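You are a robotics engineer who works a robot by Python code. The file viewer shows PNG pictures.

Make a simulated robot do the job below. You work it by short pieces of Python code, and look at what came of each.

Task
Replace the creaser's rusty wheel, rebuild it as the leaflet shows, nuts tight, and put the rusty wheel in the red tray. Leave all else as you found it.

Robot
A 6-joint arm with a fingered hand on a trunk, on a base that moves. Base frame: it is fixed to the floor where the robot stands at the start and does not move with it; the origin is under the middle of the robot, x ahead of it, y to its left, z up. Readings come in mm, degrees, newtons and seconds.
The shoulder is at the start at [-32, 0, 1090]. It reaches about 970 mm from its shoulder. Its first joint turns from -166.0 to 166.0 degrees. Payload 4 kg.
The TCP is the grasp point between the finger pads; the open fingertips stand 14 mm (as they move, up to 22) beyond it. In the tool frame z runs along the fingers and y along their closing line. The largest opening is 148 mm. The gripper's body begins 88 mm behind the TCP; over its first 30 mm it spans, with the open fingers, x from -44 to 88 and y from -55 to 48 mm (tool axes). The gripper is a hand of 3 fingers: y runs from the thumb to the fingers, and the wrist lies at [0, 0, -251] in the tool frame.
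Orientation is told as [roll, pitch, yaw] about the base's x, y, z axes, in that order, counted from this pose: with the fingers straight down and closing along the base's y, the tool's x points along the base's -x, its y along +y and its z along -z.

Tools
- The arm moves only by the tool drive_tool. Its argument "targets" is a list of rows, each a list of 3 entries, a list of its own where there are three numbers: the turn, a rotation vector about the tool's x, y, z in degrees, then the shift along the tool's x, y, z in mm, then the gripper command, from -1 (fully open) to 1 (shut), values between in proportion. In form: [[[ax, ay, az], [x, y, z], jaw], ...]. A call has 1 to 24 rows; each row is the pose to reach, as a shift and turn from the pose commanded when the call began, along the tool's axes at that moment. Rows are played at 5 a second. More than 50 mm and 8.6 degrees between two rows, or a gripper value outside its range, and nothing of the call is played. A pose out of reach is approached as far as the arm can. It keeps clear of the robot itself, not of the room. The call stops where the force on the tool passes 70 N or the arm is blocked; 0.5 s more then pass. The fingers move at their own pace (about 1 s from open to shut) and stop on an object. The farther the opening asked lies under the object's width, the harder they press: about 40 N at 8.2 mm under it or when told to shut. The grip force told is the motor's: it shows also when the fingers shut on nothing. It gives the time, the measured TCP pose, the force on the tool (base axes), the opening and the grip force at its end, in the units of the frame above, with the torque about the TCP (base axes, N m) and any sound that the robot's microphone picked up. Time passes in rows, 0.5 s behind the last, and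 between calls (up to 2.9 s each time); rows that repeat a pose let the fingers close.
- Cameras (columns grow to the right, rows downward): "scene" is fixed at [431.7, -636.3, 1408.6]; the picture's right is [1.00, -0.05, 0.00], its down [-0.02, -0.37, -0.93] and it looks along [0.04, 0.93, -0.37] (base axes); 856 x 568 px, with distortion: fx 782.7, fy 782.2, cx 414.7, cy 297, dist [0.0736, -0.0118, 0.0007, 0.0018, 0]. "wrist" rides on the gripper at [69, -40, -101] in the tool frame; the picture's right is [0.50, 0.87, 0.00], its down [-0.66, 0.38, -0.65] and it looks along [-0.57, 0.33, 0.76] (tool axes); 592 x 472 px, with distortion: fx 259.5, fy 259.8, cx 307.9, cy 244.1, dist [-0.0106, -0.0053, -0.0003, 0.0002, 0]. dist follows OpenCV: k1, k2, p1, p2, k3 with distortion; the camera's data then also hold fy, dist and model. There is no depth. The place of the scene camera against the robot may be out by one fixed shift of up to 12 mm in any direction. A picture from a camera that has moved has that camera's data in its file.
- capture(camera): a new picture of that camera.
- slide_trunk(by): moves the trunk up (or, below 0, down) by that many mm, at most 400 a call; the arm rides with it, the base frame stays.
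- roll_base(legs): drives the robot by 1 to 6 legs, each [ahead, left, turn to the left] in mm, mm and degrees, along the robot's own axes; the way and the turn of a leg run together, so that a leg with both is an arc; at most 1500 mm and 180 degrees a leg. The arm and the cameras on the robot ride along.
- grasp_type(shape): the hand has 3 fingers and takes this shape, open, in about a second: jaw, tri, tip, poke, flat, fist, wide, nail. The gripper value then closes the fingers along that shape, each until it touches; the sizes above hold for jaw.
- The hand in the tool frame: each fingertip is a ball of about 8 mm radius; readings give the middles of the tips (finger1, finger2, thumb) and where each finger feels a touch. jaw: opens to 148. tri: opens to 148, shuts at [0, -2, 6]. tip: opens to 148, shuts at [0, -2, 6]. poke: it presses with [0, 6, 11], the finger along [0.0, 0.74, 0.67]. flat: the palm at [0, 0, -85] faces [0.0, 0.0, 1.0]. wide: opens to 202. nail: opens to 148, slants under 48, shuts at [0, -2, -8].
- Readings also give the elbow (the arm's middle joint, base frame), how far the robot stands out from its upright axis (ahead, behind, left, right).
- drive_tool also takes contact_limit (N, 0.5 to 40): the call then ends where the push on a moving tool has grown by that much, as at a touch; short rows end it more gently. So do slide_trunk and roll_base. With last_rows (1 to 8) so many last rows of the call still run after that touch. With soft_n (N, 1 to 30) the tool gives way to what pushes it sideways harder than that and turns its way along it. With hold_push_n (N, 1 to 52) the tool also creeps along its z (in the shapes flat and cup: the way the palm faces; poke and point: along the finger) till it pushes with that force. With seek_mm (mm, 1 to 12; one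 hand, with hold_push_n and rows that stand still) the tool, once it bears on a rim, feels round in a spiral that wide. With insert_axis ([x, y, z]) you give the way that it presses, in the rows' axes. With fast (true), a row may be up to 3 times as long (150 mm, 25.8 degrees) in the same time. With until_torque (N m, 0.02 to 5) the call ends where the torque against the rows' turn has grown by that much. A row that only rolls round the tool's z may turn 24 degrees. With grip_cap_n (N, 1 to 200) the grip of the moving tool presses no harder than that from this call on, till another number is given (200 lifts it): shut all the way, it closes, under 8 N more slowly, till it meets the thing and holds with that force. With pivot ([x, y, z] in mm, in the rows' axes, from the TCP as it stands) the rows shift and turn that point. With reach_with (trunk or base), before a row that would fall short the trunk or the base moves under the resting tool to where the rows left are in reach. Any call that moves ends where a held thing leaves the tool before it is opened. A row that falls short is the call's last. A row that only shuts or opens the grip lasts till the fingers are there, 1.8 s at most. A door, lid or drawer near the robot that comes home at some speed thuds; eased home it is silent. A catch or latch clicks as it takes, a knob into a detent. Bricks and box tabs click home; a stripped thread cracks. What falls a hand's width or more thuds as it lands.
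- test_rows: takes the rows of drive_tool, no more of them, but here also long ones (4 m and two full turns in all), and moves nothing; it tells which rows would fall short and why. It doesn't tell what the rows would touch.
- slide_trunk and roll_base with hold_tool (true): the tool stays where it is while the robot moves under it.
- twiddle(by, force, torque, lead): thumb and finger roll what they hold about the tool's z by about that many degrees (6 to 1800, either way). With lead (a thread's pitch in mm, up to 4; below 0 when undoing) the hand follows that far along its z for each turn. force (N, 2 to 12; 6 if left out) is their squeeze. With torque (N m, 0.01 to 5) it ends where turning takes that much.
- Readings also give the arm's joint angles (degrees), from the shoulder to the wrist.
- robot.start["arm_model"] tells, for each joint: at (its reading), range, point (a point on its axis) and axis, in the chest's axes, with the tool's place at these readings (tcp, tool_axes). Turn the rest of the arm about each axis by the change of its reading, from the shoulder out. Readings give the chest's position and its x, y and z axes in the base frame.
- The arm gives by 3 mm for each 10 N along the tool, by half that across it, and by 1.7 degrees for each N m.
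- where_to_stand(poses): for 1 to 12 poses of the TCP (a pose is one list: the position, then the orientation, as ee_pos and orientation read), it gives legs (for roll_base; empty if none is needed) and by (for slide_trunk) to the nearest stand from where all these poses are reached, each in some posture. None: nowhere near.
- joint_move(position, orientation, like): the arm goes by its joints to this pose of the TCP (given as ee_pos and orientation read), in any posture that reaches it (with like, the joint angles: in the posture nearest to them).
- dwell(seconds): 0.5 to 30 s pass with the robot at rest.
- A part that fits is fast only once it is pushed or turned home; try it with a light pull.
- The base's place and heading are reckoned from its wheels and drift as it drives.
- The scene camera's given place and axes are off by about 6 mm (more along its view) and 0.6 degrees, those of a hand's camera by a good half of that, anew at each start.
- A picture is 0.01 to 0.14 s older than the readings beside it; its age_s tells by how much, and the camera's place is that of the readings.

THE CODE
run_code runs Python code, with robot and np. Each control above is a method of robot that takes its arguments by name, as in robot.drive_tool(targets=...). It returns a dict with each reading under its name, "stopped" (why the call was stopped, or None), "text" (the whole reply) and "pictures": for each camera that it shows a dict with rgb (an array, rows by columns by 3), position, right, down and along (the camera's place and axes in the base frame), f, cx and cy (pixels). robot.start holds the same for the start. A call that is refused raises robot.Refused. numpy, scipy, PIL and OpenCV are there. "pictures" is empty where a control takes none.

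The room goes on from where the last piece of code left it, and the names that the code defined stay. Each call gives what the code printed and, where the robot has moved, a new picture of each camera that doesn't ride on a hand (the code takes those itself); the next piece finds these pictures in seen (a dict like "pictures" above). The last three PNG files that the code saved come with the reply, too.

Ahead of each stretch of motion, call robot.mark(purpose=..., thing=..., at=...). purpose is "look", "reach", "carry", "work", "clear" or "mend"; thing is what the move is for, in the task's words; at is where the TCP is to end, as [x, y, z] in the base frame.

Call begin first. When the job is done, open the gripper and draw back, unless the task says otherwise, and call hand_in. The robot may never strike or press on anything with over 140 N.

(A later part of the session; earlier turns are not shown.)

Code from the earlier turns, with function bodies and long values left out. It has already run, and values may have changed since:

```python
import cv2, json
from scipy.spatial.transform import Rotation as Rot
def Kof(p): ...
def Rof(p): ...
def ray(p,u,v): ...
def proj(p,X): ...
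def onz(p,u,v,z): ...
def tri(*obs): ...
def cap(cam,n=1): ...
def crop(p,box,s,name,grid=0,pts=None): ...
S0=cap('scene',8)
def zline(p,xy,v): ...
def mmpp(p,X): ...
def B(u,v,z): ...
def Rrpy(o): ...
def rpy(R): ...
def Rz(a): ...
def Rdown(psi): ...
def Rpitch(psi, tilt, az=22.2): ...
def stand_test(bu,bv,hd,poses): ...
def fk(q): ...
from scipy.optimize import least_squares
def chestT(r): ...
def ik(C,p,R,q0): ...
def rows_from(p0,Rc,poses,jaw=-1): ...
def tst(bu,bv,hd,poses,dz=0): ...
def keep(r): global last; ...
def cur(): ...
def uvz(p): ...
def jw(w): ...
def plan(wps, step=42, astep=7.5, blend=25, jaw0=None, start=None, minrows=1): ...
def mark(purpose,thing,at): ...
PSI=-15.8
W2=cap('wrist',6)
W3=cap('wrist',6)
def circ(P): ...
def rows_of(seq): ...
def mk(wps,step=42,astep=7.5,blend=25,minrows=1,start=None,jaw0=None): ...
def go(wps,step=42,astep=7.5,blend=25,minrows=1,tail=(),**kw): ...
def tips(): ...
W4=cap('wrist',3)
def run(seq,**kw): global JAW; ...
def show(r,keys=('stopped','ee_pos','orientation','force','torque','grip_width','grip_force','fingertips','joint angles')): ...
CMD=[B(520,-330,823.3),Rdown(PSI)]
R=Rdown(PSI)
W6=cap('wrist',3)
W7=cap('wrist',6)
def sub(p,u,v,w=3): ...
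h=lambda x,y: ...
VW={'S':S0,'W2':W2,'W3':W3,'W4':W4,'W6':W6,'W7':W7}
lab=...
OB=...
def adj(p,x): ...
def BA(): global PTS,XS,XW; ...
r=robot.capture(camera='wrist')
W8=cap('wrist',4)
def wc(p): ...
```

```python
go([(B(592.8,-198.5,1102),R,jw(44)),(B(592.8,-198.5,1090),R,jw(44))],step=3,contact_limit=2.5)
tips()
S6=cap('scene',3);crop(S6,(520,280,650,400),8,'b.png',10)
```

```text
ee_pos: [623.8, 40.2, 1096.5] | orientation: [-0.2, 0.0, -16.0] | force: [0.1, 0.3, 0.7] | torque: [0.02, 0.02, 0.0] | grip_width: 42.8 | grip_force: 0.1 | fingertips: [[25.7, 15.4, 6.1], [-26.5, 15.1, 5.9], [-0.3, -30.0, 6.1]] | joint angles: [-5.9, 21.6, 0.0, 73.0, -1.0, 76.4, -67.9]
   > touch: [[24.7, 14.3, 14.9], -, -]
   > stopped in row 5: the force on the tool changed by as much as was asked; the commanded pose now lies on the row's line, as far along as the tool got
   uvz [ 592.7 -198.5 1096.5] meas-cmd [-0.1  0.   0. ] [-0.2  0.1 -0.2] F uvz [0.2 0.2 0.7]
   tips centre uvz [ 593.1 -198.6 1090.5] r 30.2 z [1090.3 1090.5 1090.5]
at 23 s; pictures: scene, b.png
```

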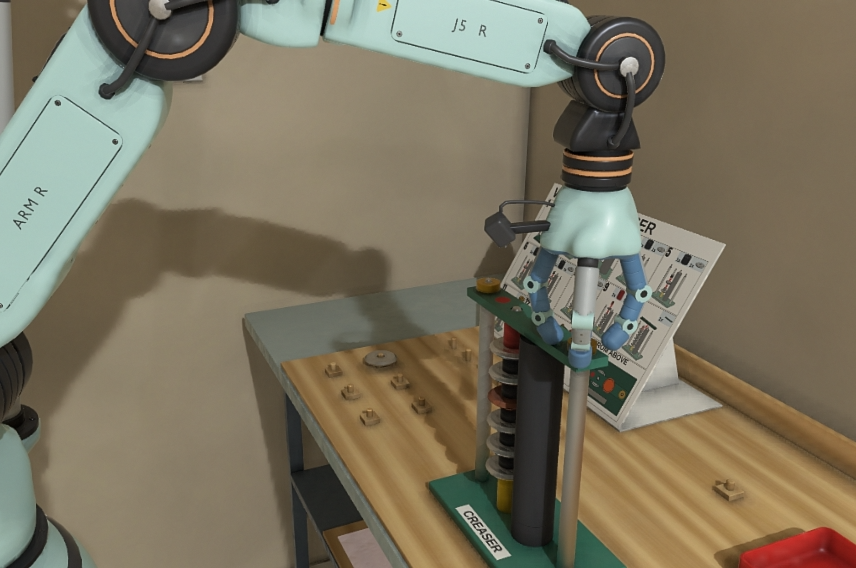

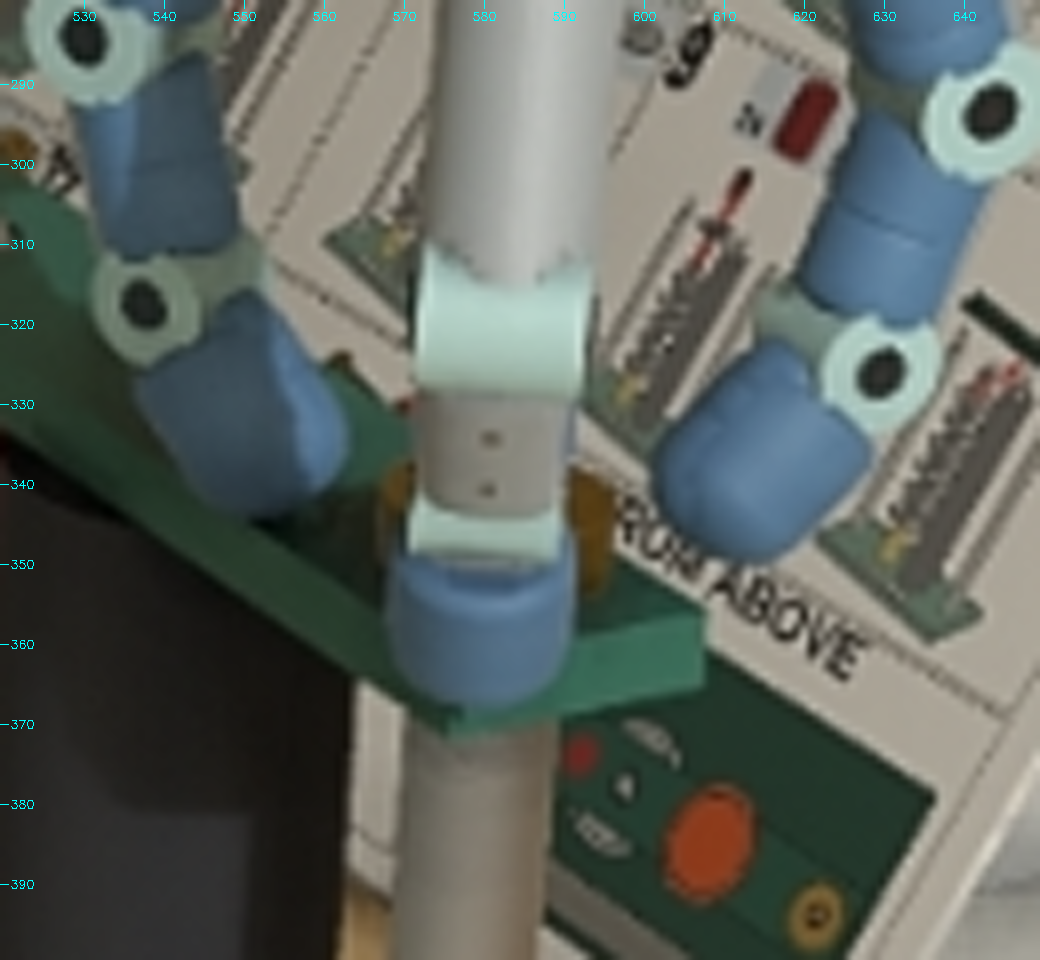

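```python
W9=cap('wrist',3);crop(W9,(230,150,390,290),8,'a.png',10)
s=[(B(592.8,-197.3,1096.5),R,jw(34)),(B(592.8,-197.3,1096.5),R,1),(B(592.8,-197.3,1096.5),R,1)]
run(s,grip_cap_n=10);tips()
W10=cap('wrist',3);crop(W10,(230,150,390,290),8,'b.png',10)
S6=cap('scene',3);crop(S6,(520,280,650,400),8,'c.png',10)
```

```text
ee_pos: [623.3, 41.9, 1095.8] | orientation: [-0.2, 0.0, -16.0] | force: [0.7, -0.4, 0.6] | torque: [0.02, -0.01, 0.01] | grip_width: 24.7 | grip_force: 10.3 | fingertips: [[15.2, 8.9, 6.5], [-17.0, 8.9, 4.4], [-0.3, -19.8, 4.8]] | joint angles: [-6.1, 21.8, 0.0, 72.9, -1.0, 76.4, -67.8]
   > mean force: [0.11, -0.52, -0.06]
   > touch: [[10.6, 6.2, 5.9], [-11.7, 7.7, 4.9], [1.9, -14.2, 5.2]]
   uvz [ 592.9 -196.7 1095.8] meas-cmd [ 0.1  0.6 -0.7] [-0.2  0.1 -0.2] F uvz [ 0.5 -0.6  0.6]
   tips centre uvz [ 593.  -198.  1090.6] r 18.9 z [1089.3 1091.4 1091.1]
at 25 s; pictures: scene, a.png, b.png, c.png
```

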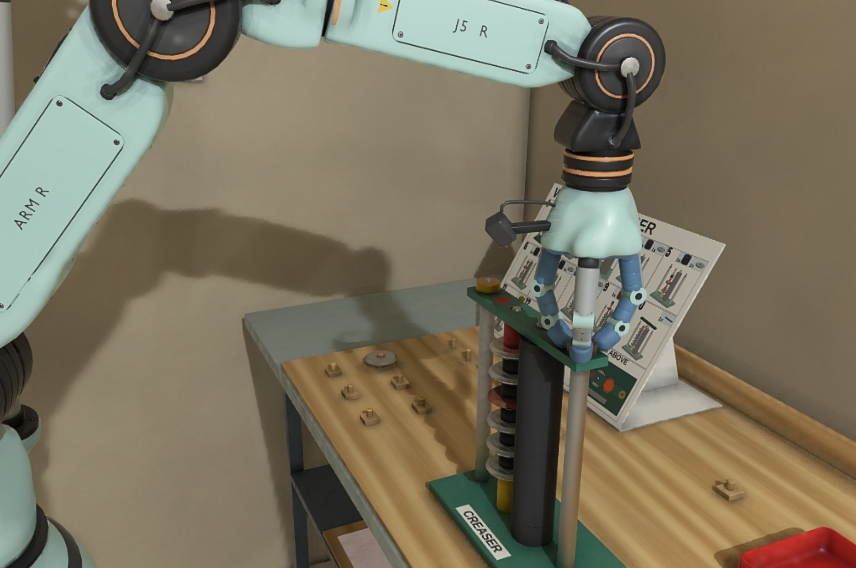

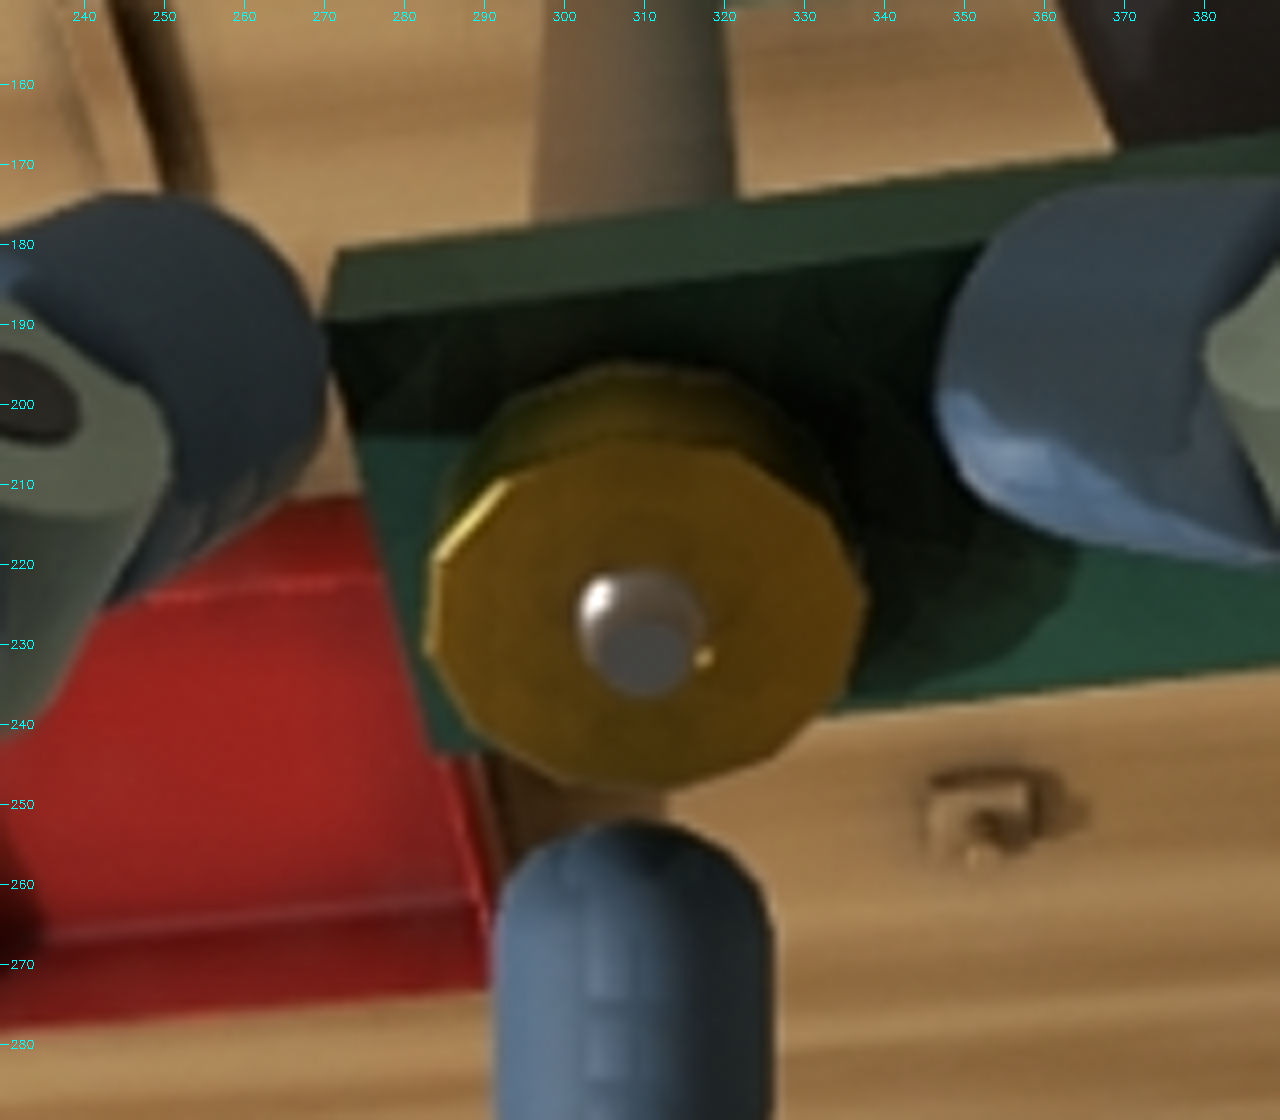

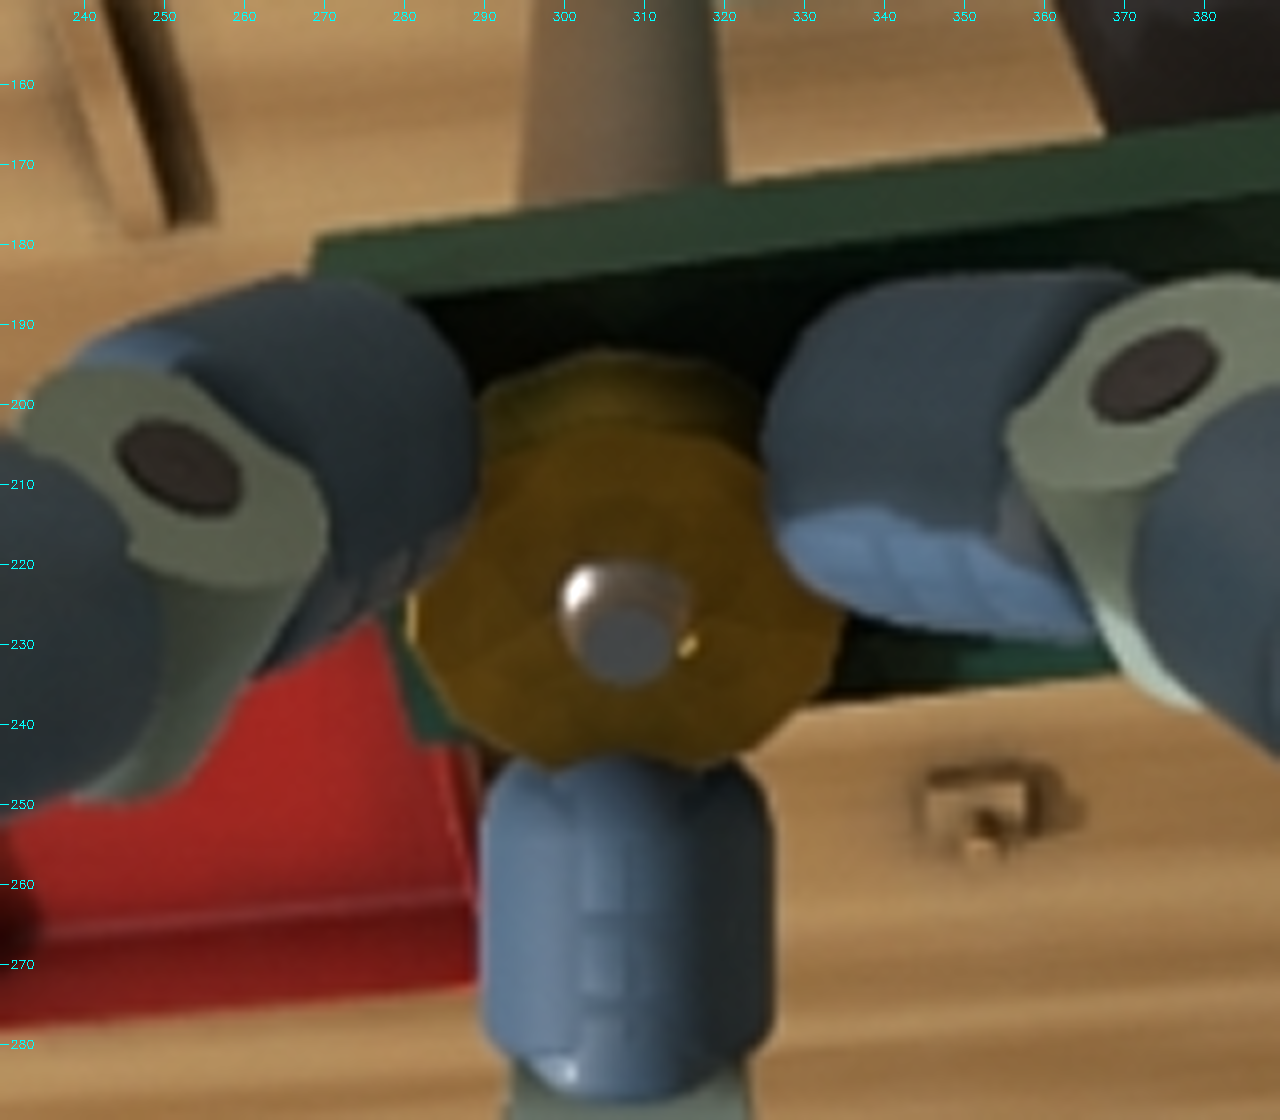

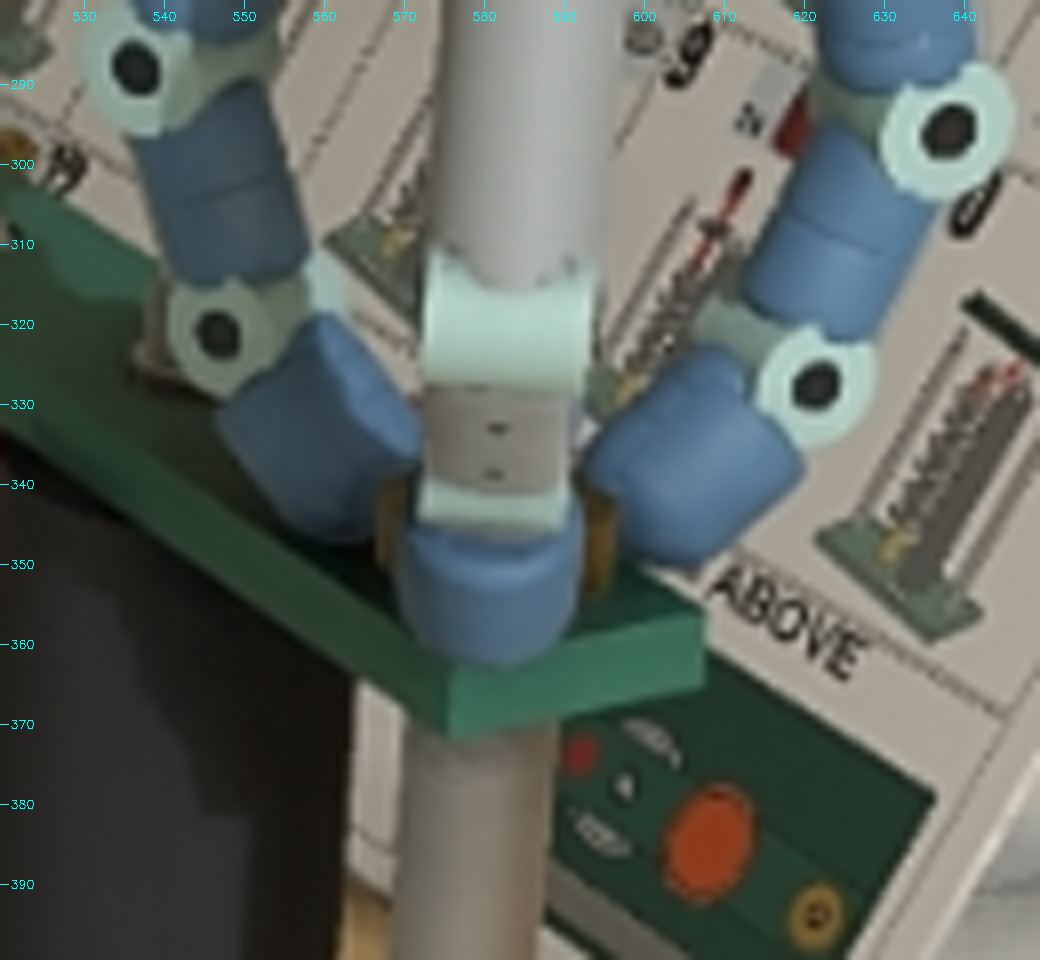

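```python
NUTR0=dict(pose=cur(),cmd=CMD[0].copy(),W=W10)
mark('work','right nut of the creaser',B(592.8,-197.3,1108))
r=keep(robot.twiddle(by=-720,force=9,lead=-1.25));print(r['text']);tips()
W11=cap('wrist',3);crop(W11,(230,150,390,290),8,'b.png',10)
S6=cap('scene',3);crop(S6,(520,280,650,400),8,'c.png',10)
```

```text
ee_pos: [624.1, 40.3, 1098.8] | orientation: [0.3, 0.3, -15.7] | force: [-0.5, 0.6, 0.0] | torque: [-0.02, -0.01, 0.0] | grip_width: 34.0 | grip_force: 0.1 | fingertips: [[20.9, 12.3, 5.6], [-20.6, 11.9, 6.5], [0.1, -26.1, 6.8]] | joint angles: [-5.7, 21.8, 0.0, 72.4, -0.5, 76.9, -68.4]
   > mean force: [-0.36, 0.31, -0.12]
   > fingers rolled: -720.0
   > strokes: 5
clock: 82.7
ee_pos: [624.1, 40.3, 1098.8]
orientation: [0.3, 0.3, -15.7]
force: [-0.5, 0.6, 0.0]
mean force: [-0.36, 0.31, -0.12]
torque: [-0.02, -0.01, 0.0]
grip_width: 34.0
grip_force: 0.1
shape: tip
fingertips: [[20.9, 12.3, 5.6], [-20.6, 11.9, 6.5], [0.1, -26.1, 6.8]]
joint angles: [-5.7, 21.8, 0.0, 72.4, -0.5, 76.9, -68.4]
elbow: [280.5, 2.8, 1393.6]
trunk travel left (down, up): [-242.0, 75.0]
robot x, y, heading: [88.1, -14.2, 0.2]
stands out: [600.0, 296.0, 357.0, 260.0]
chest position: [26.9, -14.1, 1094.9]
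chest axes: [[0.9872, 0.001, -0.1592], [-0.001, 1.0, 0.0], [0.1592, 0.0002, 0.9872]]
fingers rolled: -720.0
strokes: 5
   tips centre uvz [ 592.  -199.4 1092.5] r 24.7 z [1093.4 1092.3 1091.9]
at 83 s; pictures: scene, b.png, c.png
```

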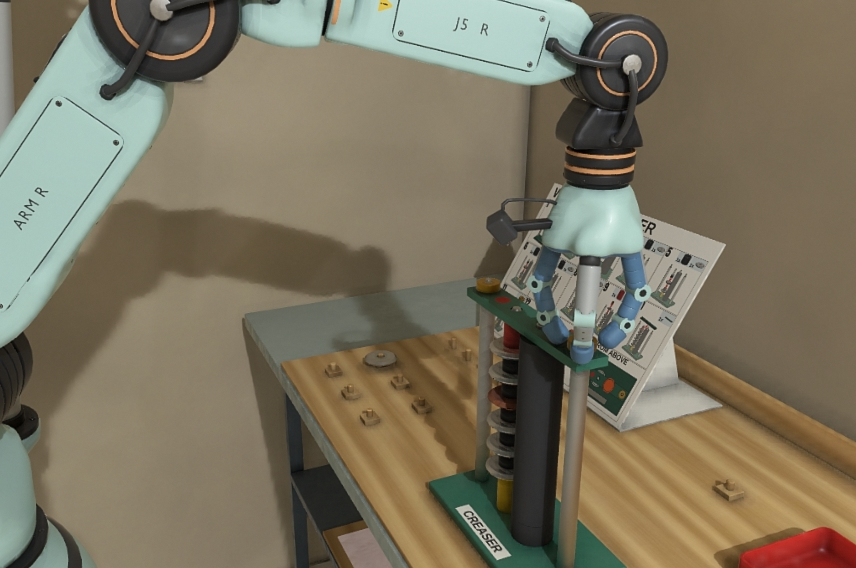

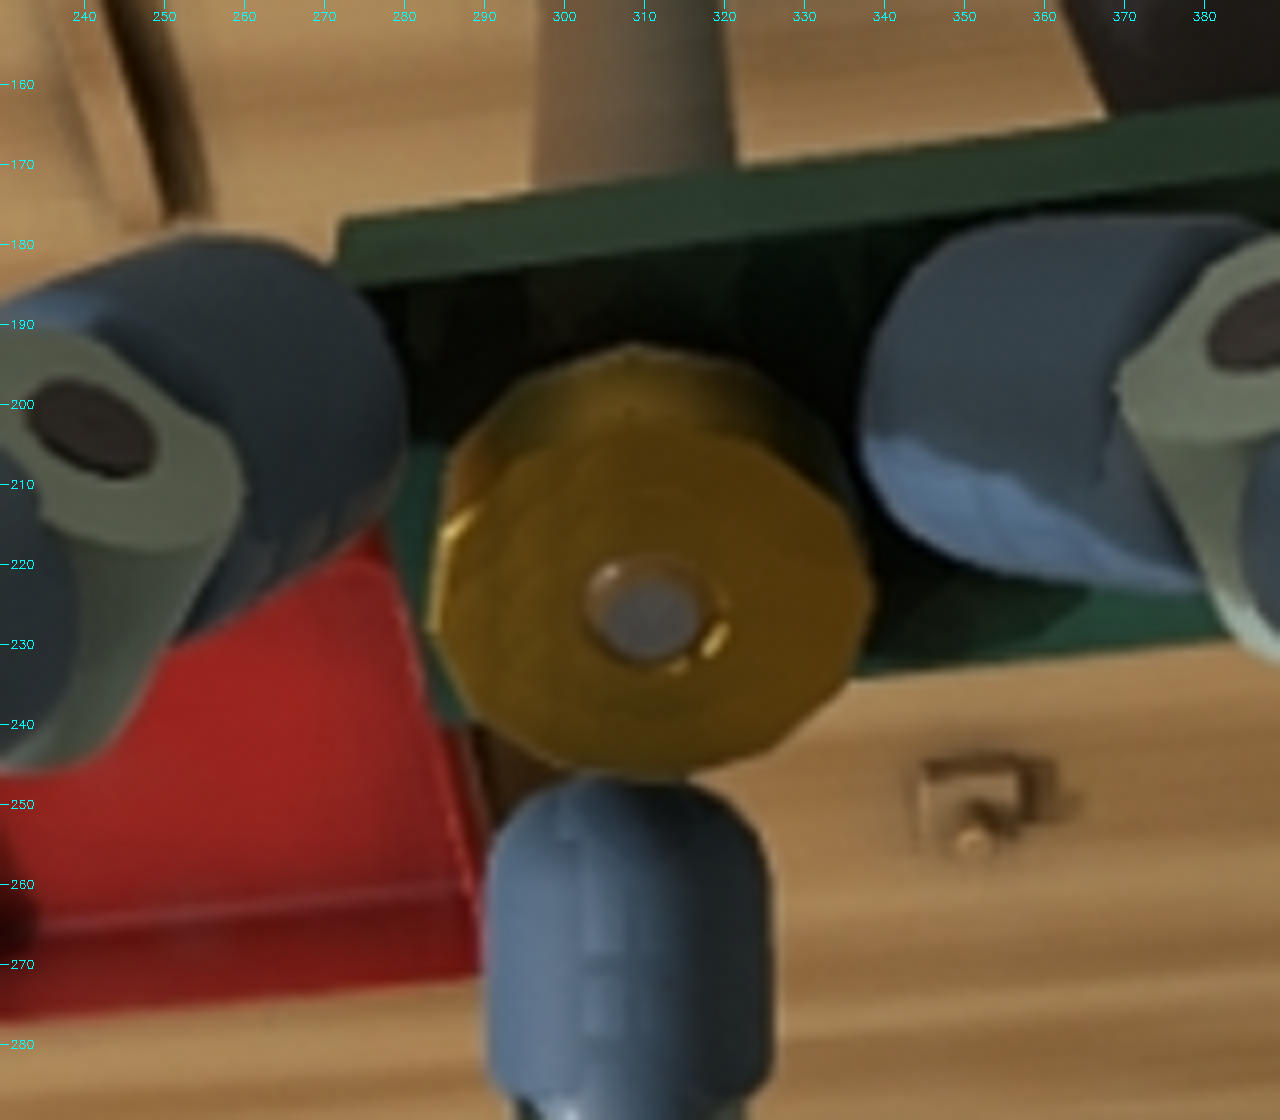

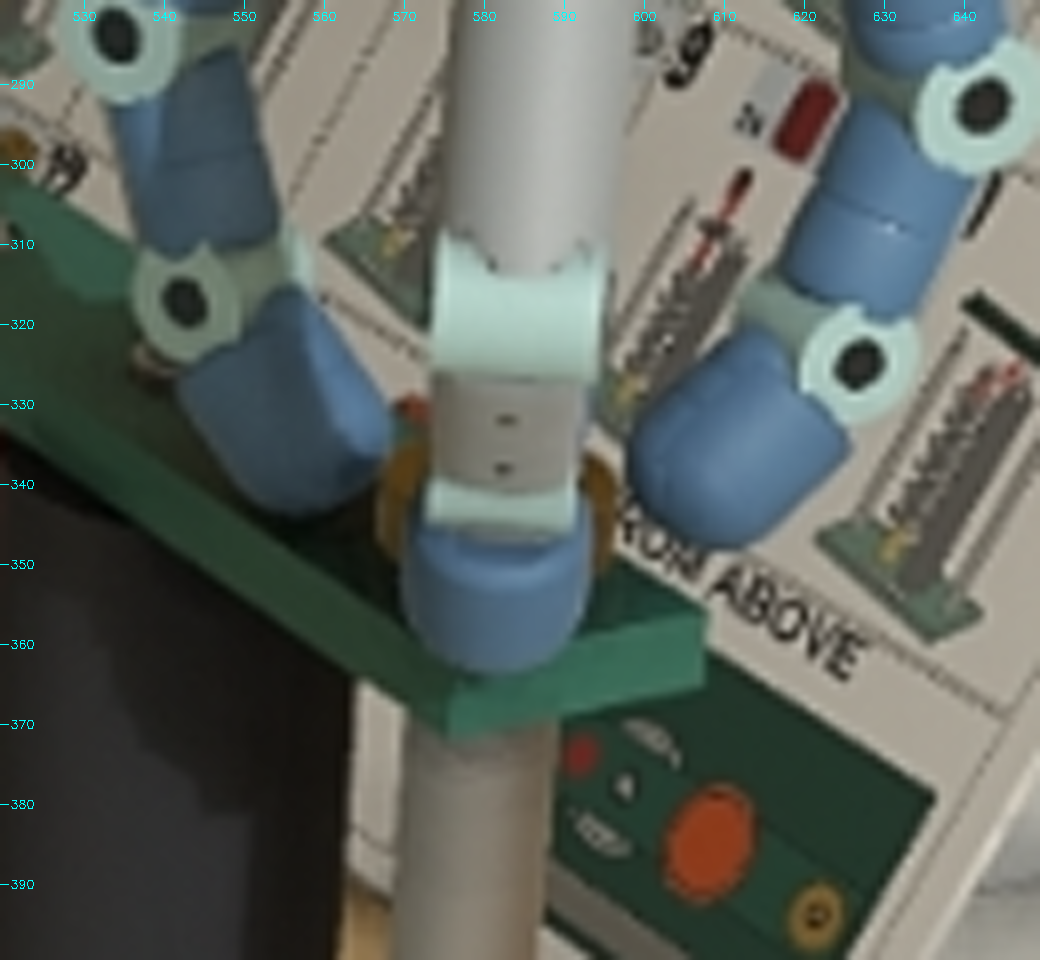

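```python
import datetime; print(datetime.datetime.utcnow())
CMD=[B(592.8,-197.3,1099.0),Rdown(PSI)]
run([(B(592.8,-196.8,1096.8),R,jw(34))]);JAW=jw(34)
r=keep(robot.twiddle(by=-1800,force=7,lead=-1.15));tips()
W11=cap('wrist',3);crop(W11,(230,150,390,290),8,'b.png',10)
S6=cap('scene',3);crop(S6,(520,280,650,400),8,'c.png',10);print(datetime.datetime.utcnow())
```

```text
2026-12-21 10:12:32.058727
ee_pos: [624.3, 40.9, 1096.3] | orientation: [0.3, 0.3, -15.7] | force: [0.0, -0.2, -0.1] | torque: [0.02, -0.02, 0.03] | grip_width: 34.0 | grip_force: 0.0 | fingertips: [[22.0, 12.4, 6.3], [-20.6, 11.9, 6.5], [0.1, -26.1, 6.8]] | joint angles: [-5.8, 21.9, 0.0, 72.6, -0.6, 76.6, -68.2]
   uvz [ 593.5 -198.  1096.3] meas-cmd [ 0.7 -1.2 -0.5] [0.4 0.2 0.1] F uvz [-0.1 -0.2 -0.1]
ee_pos: [622.3, 41.4, 1102.2] | orientation: [0.6, 0.3, 64.6] | force: [0.2, -0.8, 0.1] | torque: [-0.01, -0.01, -0.03] | grip_width: 23.1 | grip_force: 7.3 | fingertips: [[15.4, 8.8, 6.1], [-17.0, 10.4, 4.9], [-0.1, -19.1, 5.6]] | joint angles: [-6.0, 21.8, 0.0, 71.7, -0.9, 78.0, -148.4]
   > touch: [[10.6, 5.3, 6.0], [-12.4, 4.9, 5.4], [0.5, -14.1, 6.1]]
   > fingers rolled: -800.0
   > strokes: 5
   > stopped: it has come off its thread and is still held
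   tips centre uvz [ 592.8 -196.  1096.7] r 19.0 z [1096.3 1097.3 1096.4]
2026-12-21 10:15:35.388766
at 139 s; pictures: scene, b.png, c.png
```

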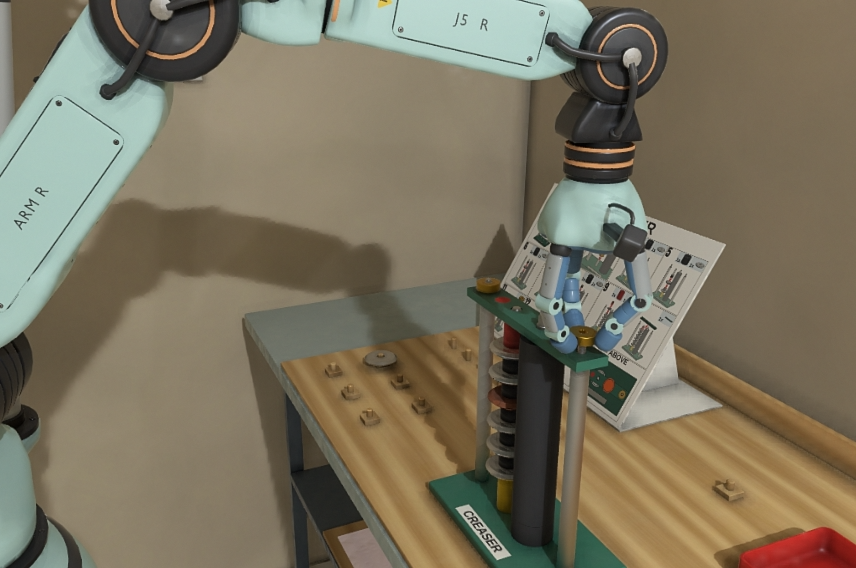

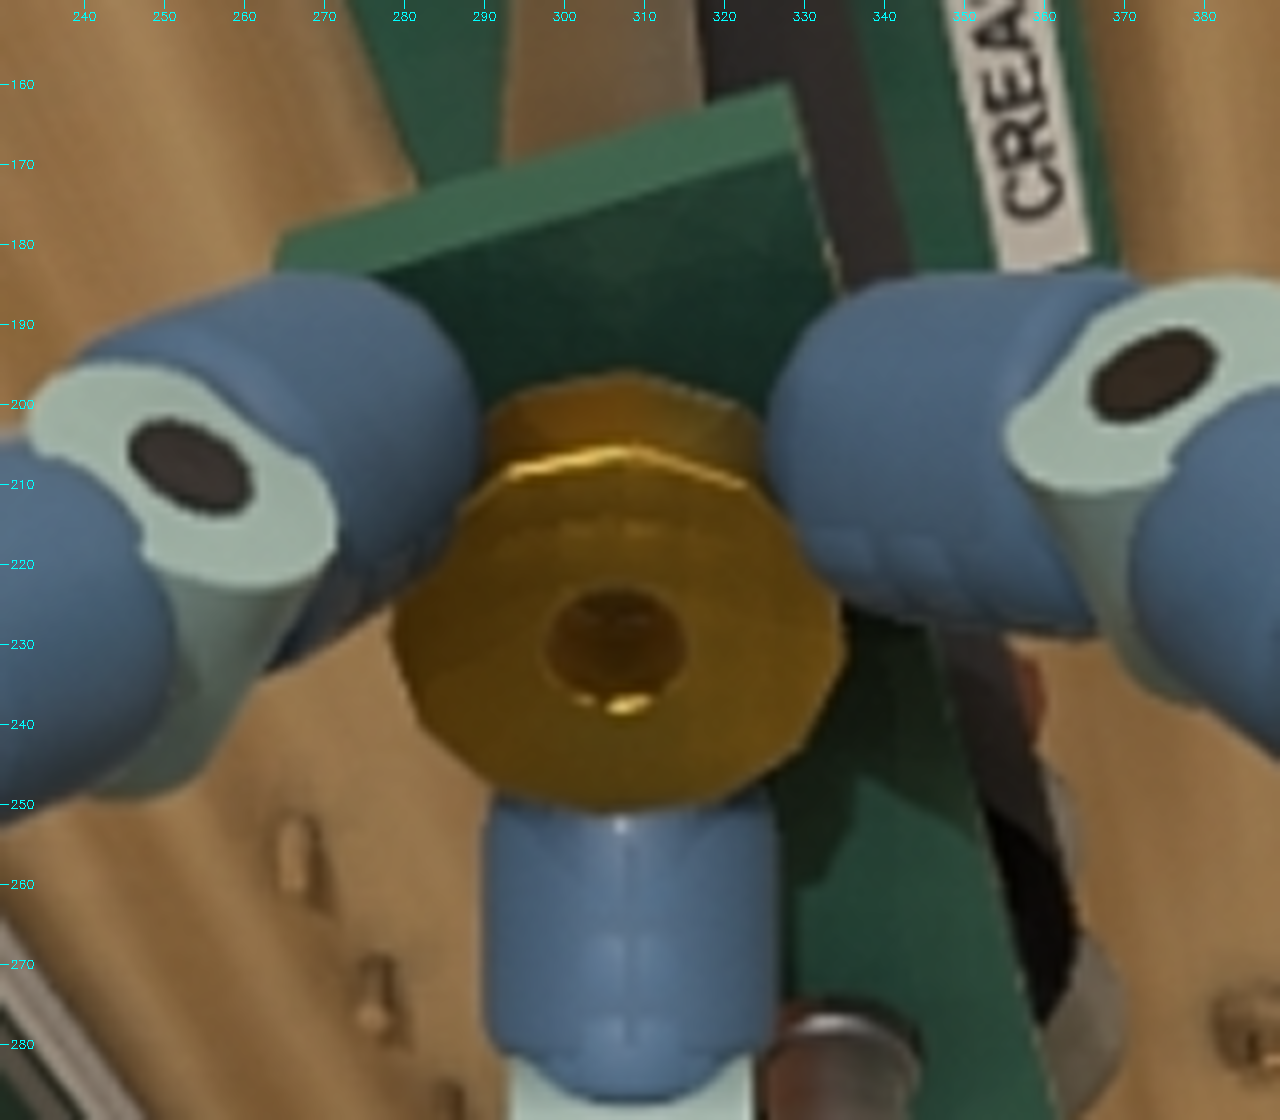

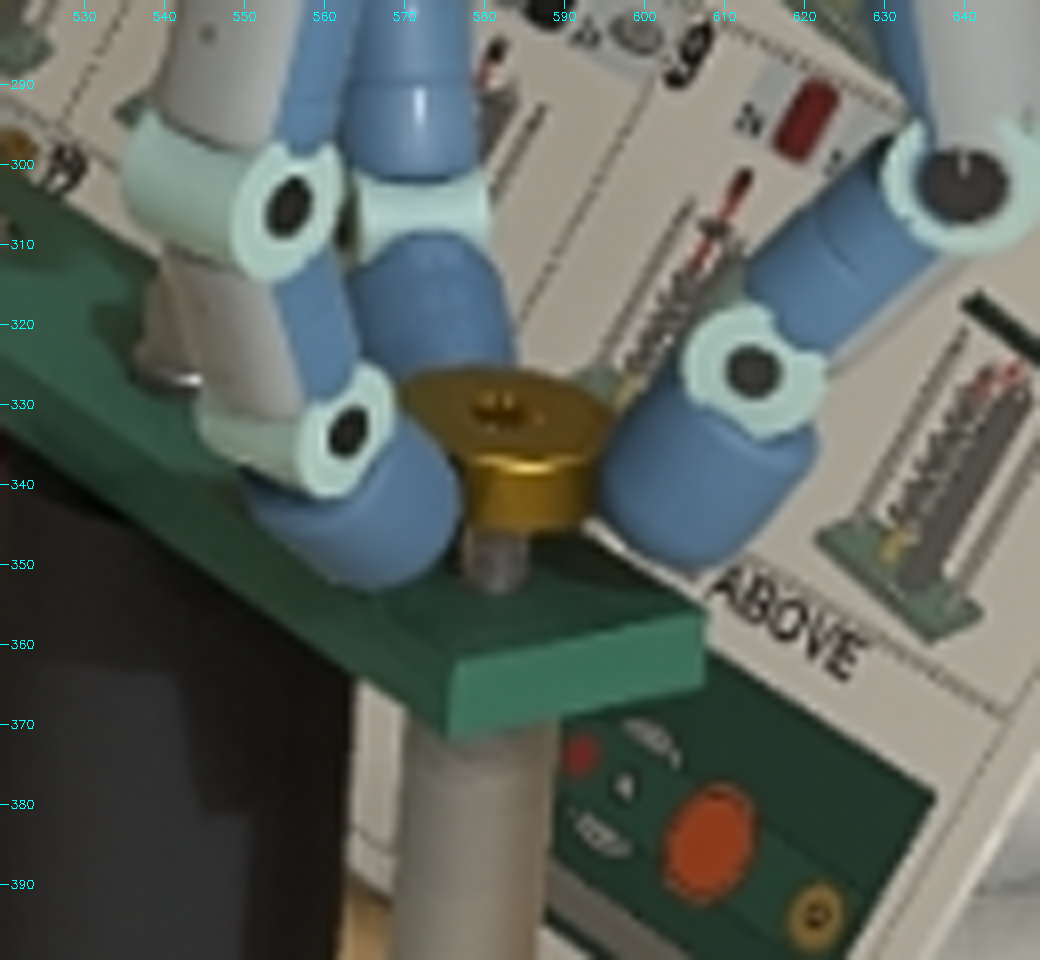

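```python
NUTR_OFF=dict(pose=cur(),W=W11)
CMD=list(cur());JAW=1;R=Rdown(PSI)
NR=B(515,-420,822.5)
mark('carry','right nut of the creaser',NR)
c=CMD[0].copy();Rc=CMD[1]
go([(c+[0,0,12],Rc,1),(c+[0,0,40],Rc,1),(B(560,-300,1135),Rdown(40),1),(B(518,-410,1000),Rdown(0),1),(B(515,-420,838),R,1)],blend=40,step=42,grip_cap_n=10)
W12=cap('wrist',3);crop(W12,(0,0,592,472),2,'a.png',50)
go([(B(515,-420,815),R,1)],step=4,contact_limit=2.5);tips()
W13=cap('wrist',3);crop(W13,(230,150,390,290),8,'b.png',10)
```

```text
ee_pos: [636.7, -193.1, 840.2] | orientation: [0.0, 0.0, -15.3] | force: [0.0, 0.7, -1.2] | torque: [0.02, -0.02, 0.01] | grip_width: 23.8 | grip_force: 9.9 | fingertips: [[15.1, 8.0, 6.0], [-16.4, 8.6, 5.0], [-0.1, -19.1, 5.6]] | joint angles: [17.5, 43.9, 0.0, 78.0, 3.8, 49.5, -94.2]
   > touch: [[11.2, 4.8, 5.9], [-13.4, 5.3, 5.4], [-0.1, -13.9, 4.7]]
   uvz [ 516.5 -419.4  840.2] meas-cmd [1.5 0.6 2.2] [0.  0.  0.5] F uvz [ 0.3  0.6 -1.2]
ee_pos: [638.4, -194.5, 823.3] | orientation: [0.0, 0.0, -15.3] | force: [-0.3, 1.0, 0.7] | torque: [-0.04, 0.0, 0.0] | grip_width: 24.0 | grip_force: 9.3 | fingertips: [[15.1, 8.0, 6.0], [-16.4, 8.6, 5.0], [0.2, -18.1, 5.0]] | joint angles: [17.4, 45.7, 0.0, 77.5, 3.8, 48.2, -94.2]
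   > touch: [[11.2, 5.2, 6.2], [-14.7, 4.9, 5.0], [0.2, -14.0, 5.8]]
   > stopped in row 7: the force on the tool changed by as much as was asked; the commanded pose now lies on the row's line, as far along as the tool got
   uvz [ 517.6 -421.3  823.3] meas-cmd [ 2.6 -1.3  0. ] [0.  0.  0.5] F uvz [0.1 1.  0.7]
   tips centre uvz [ 518.1 -422.   818. ] r 17.9 z [817.3 818.3 818.3]
at 144 s; pictures: scene, a.png, b.png
```

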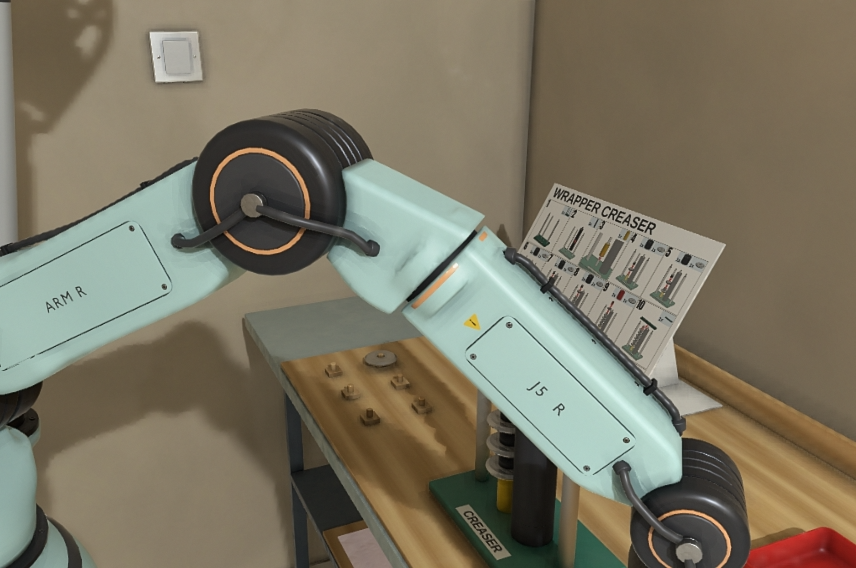

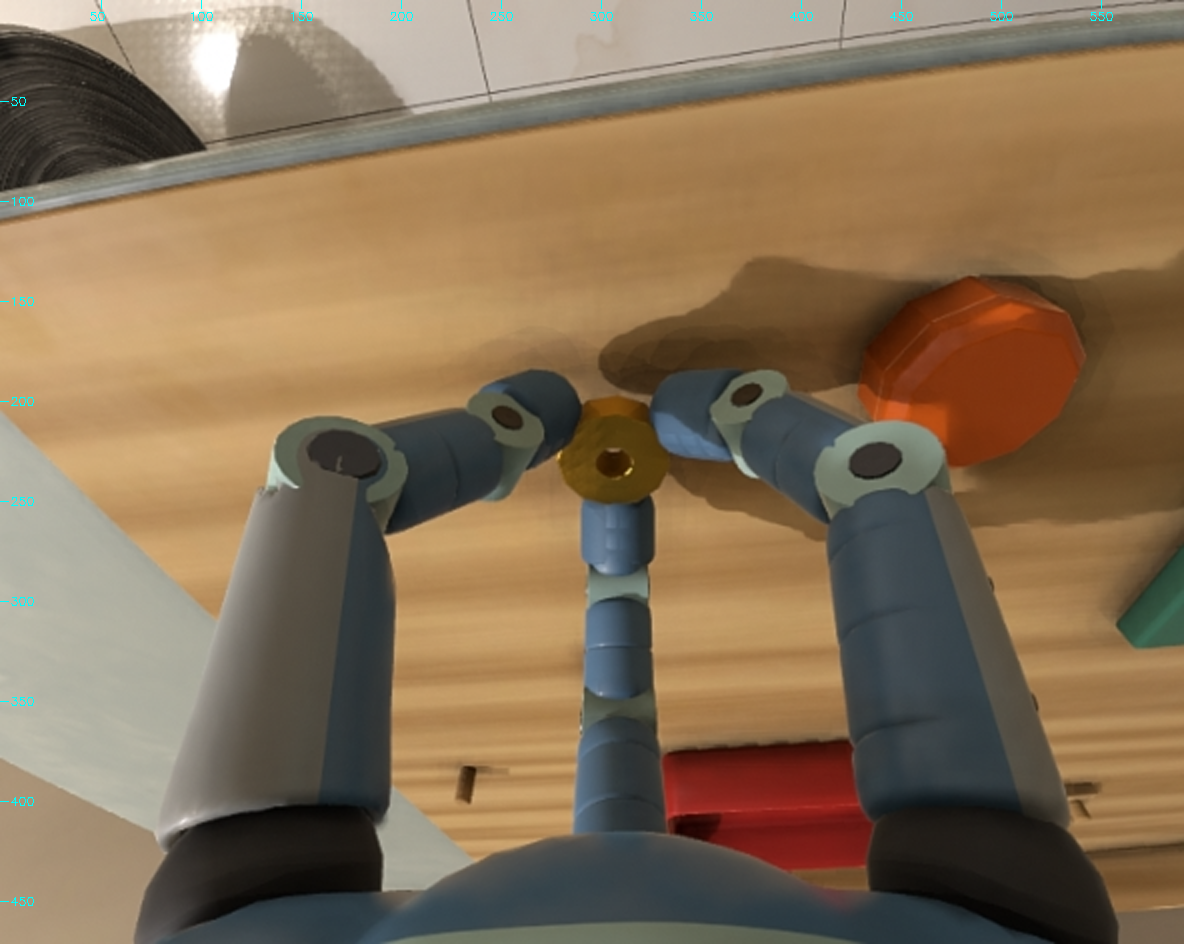

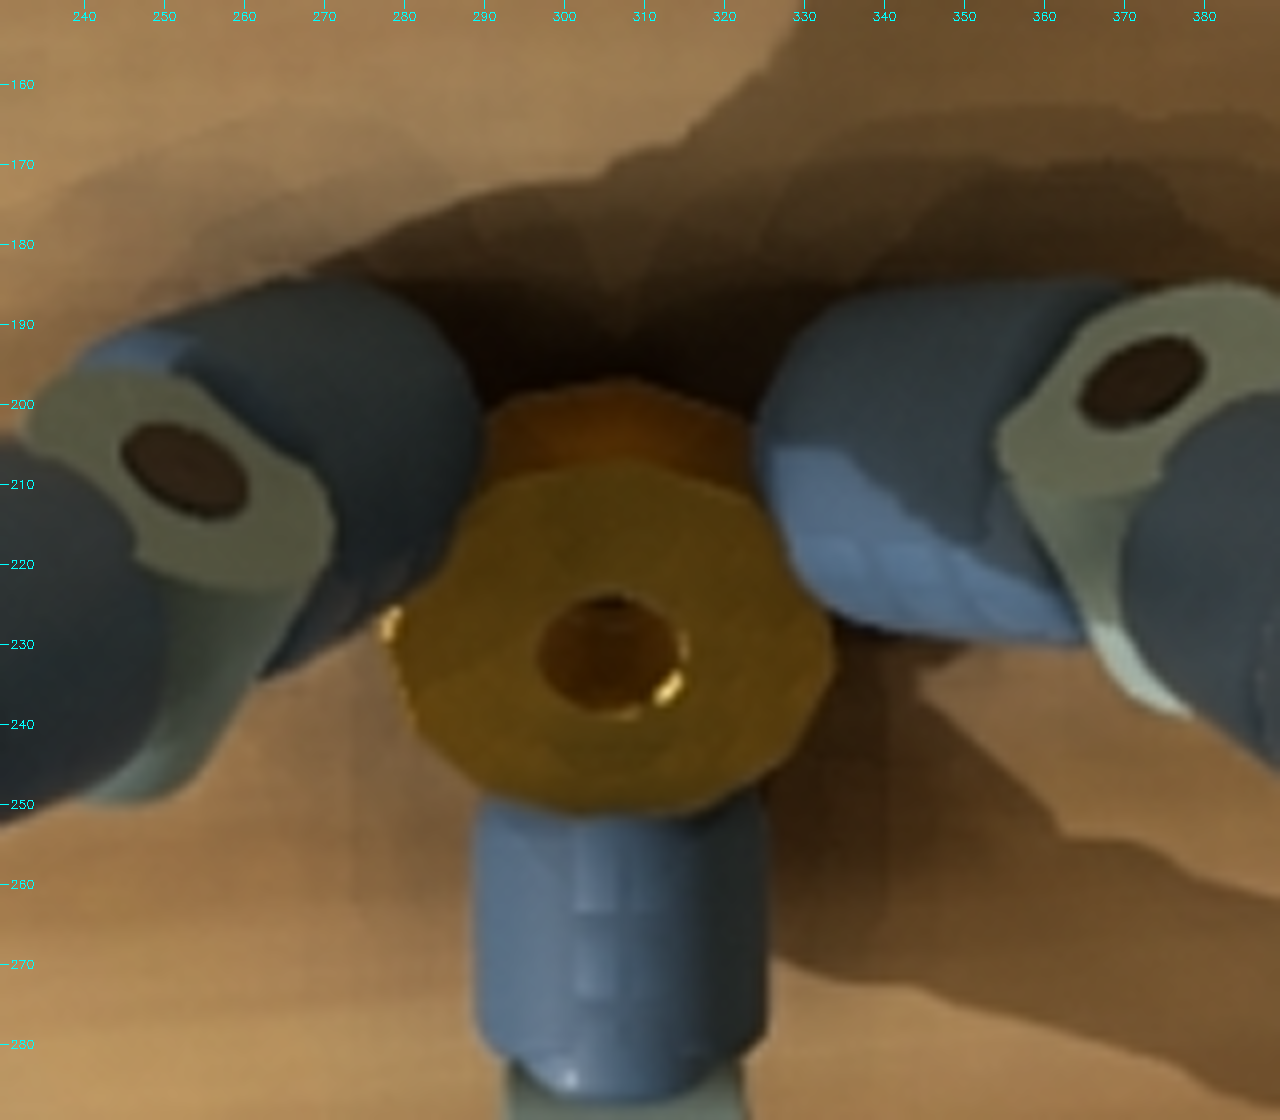

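```python
def rebase(k=1.):
    p,Rm=cur();CMD[0]=CMD[0]+k*(p-CMD[0]);CMD[1]=Rot.from_rotvec(k*Rot.from_matrix(Rm@CMD[1].T).as_rotvec()).as_matrix()@CMD[1]
rebase(.8);JAW=jw(24)
c=CMD[0].copy();NUTR_REST=c.copy()
mark('clear','right nut of the creaser',c+[0,0,40])
run([(c,R,jw(29)),(c,R,jw(40)),(c+[0,0,4],R,jw(42)),(c+[0,0,18],R,jw(42))])
W14=cap('wrist',3);crop(W14,(230,130,390,270),8,'a.png',10)
mark('reach','left nut of the creaser',B(595,-12,1096))
go([(c+[0,0,60],R,jw(42)),(B(520,-380,1120),R,jw(42)),(B(560,-200,1160),R,jw(42)),(B(594.6,-12.5,1150),R,jw(42)),(B(594.6,-12.5,1112),R,jw(42))],blend=45,step=44)
W15=cap('wrist',4);crop(W15,(0,0,592,472),2,'b.png',50);crop(W15,(230,130,390,270),8,'c.png',10)
```

```text
ee_pos: [637.8, -194.4, 841.7] | orientation: [0.1, 0.0, -15.9] | force: [0.8, 0.2, 0.1] | torque: [0.01, -0.04, 0.04] | grip_width: 42.6 | grip_force: 0.0 | fingertips: [[25.5, 14.2, 6.0], [-24.8, 14.7, 6.3], [0.7, -28.2, 6.4]] | joint angles: [17.6, 43.8, 0.0, 77.9, 3.8, 49.6, -93.8]
   uvz [ 517.1 -421.   841.7] meas-cmd [-0.   0.1  0.4] [ 0.1 -0.  -0.1] F uvz [ 0.8 -0.1  0.1]
ee_pos: [554.1, 214.5, 1110.8] | orientation: [0.0, 0.1, -15.9] | force: [0.4, -0.7, -0.2] | torque: [-0.02, 0.0, 0.0] | grip_width: 42.3 | grip_force: 0.0 | fingertips: [[25.5, 14.2, 6.0], [-24.8, 14.7, 6.3], [0.7, -28.2, 6.4]] | joint angles: [-26.9, 18.6, 0.0, 77.0, -4.2, 76.4, -46.4]
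   uvz [ 594.1  -10.8 1110.8] meas-cmd [-0.5  1.7 -1.2] [ 0.   0.1 -0.1] F uvz [ 0.1 -0.8 -0.2]
at 151 s; pictures: scene, a.png, b.png, c.png
```

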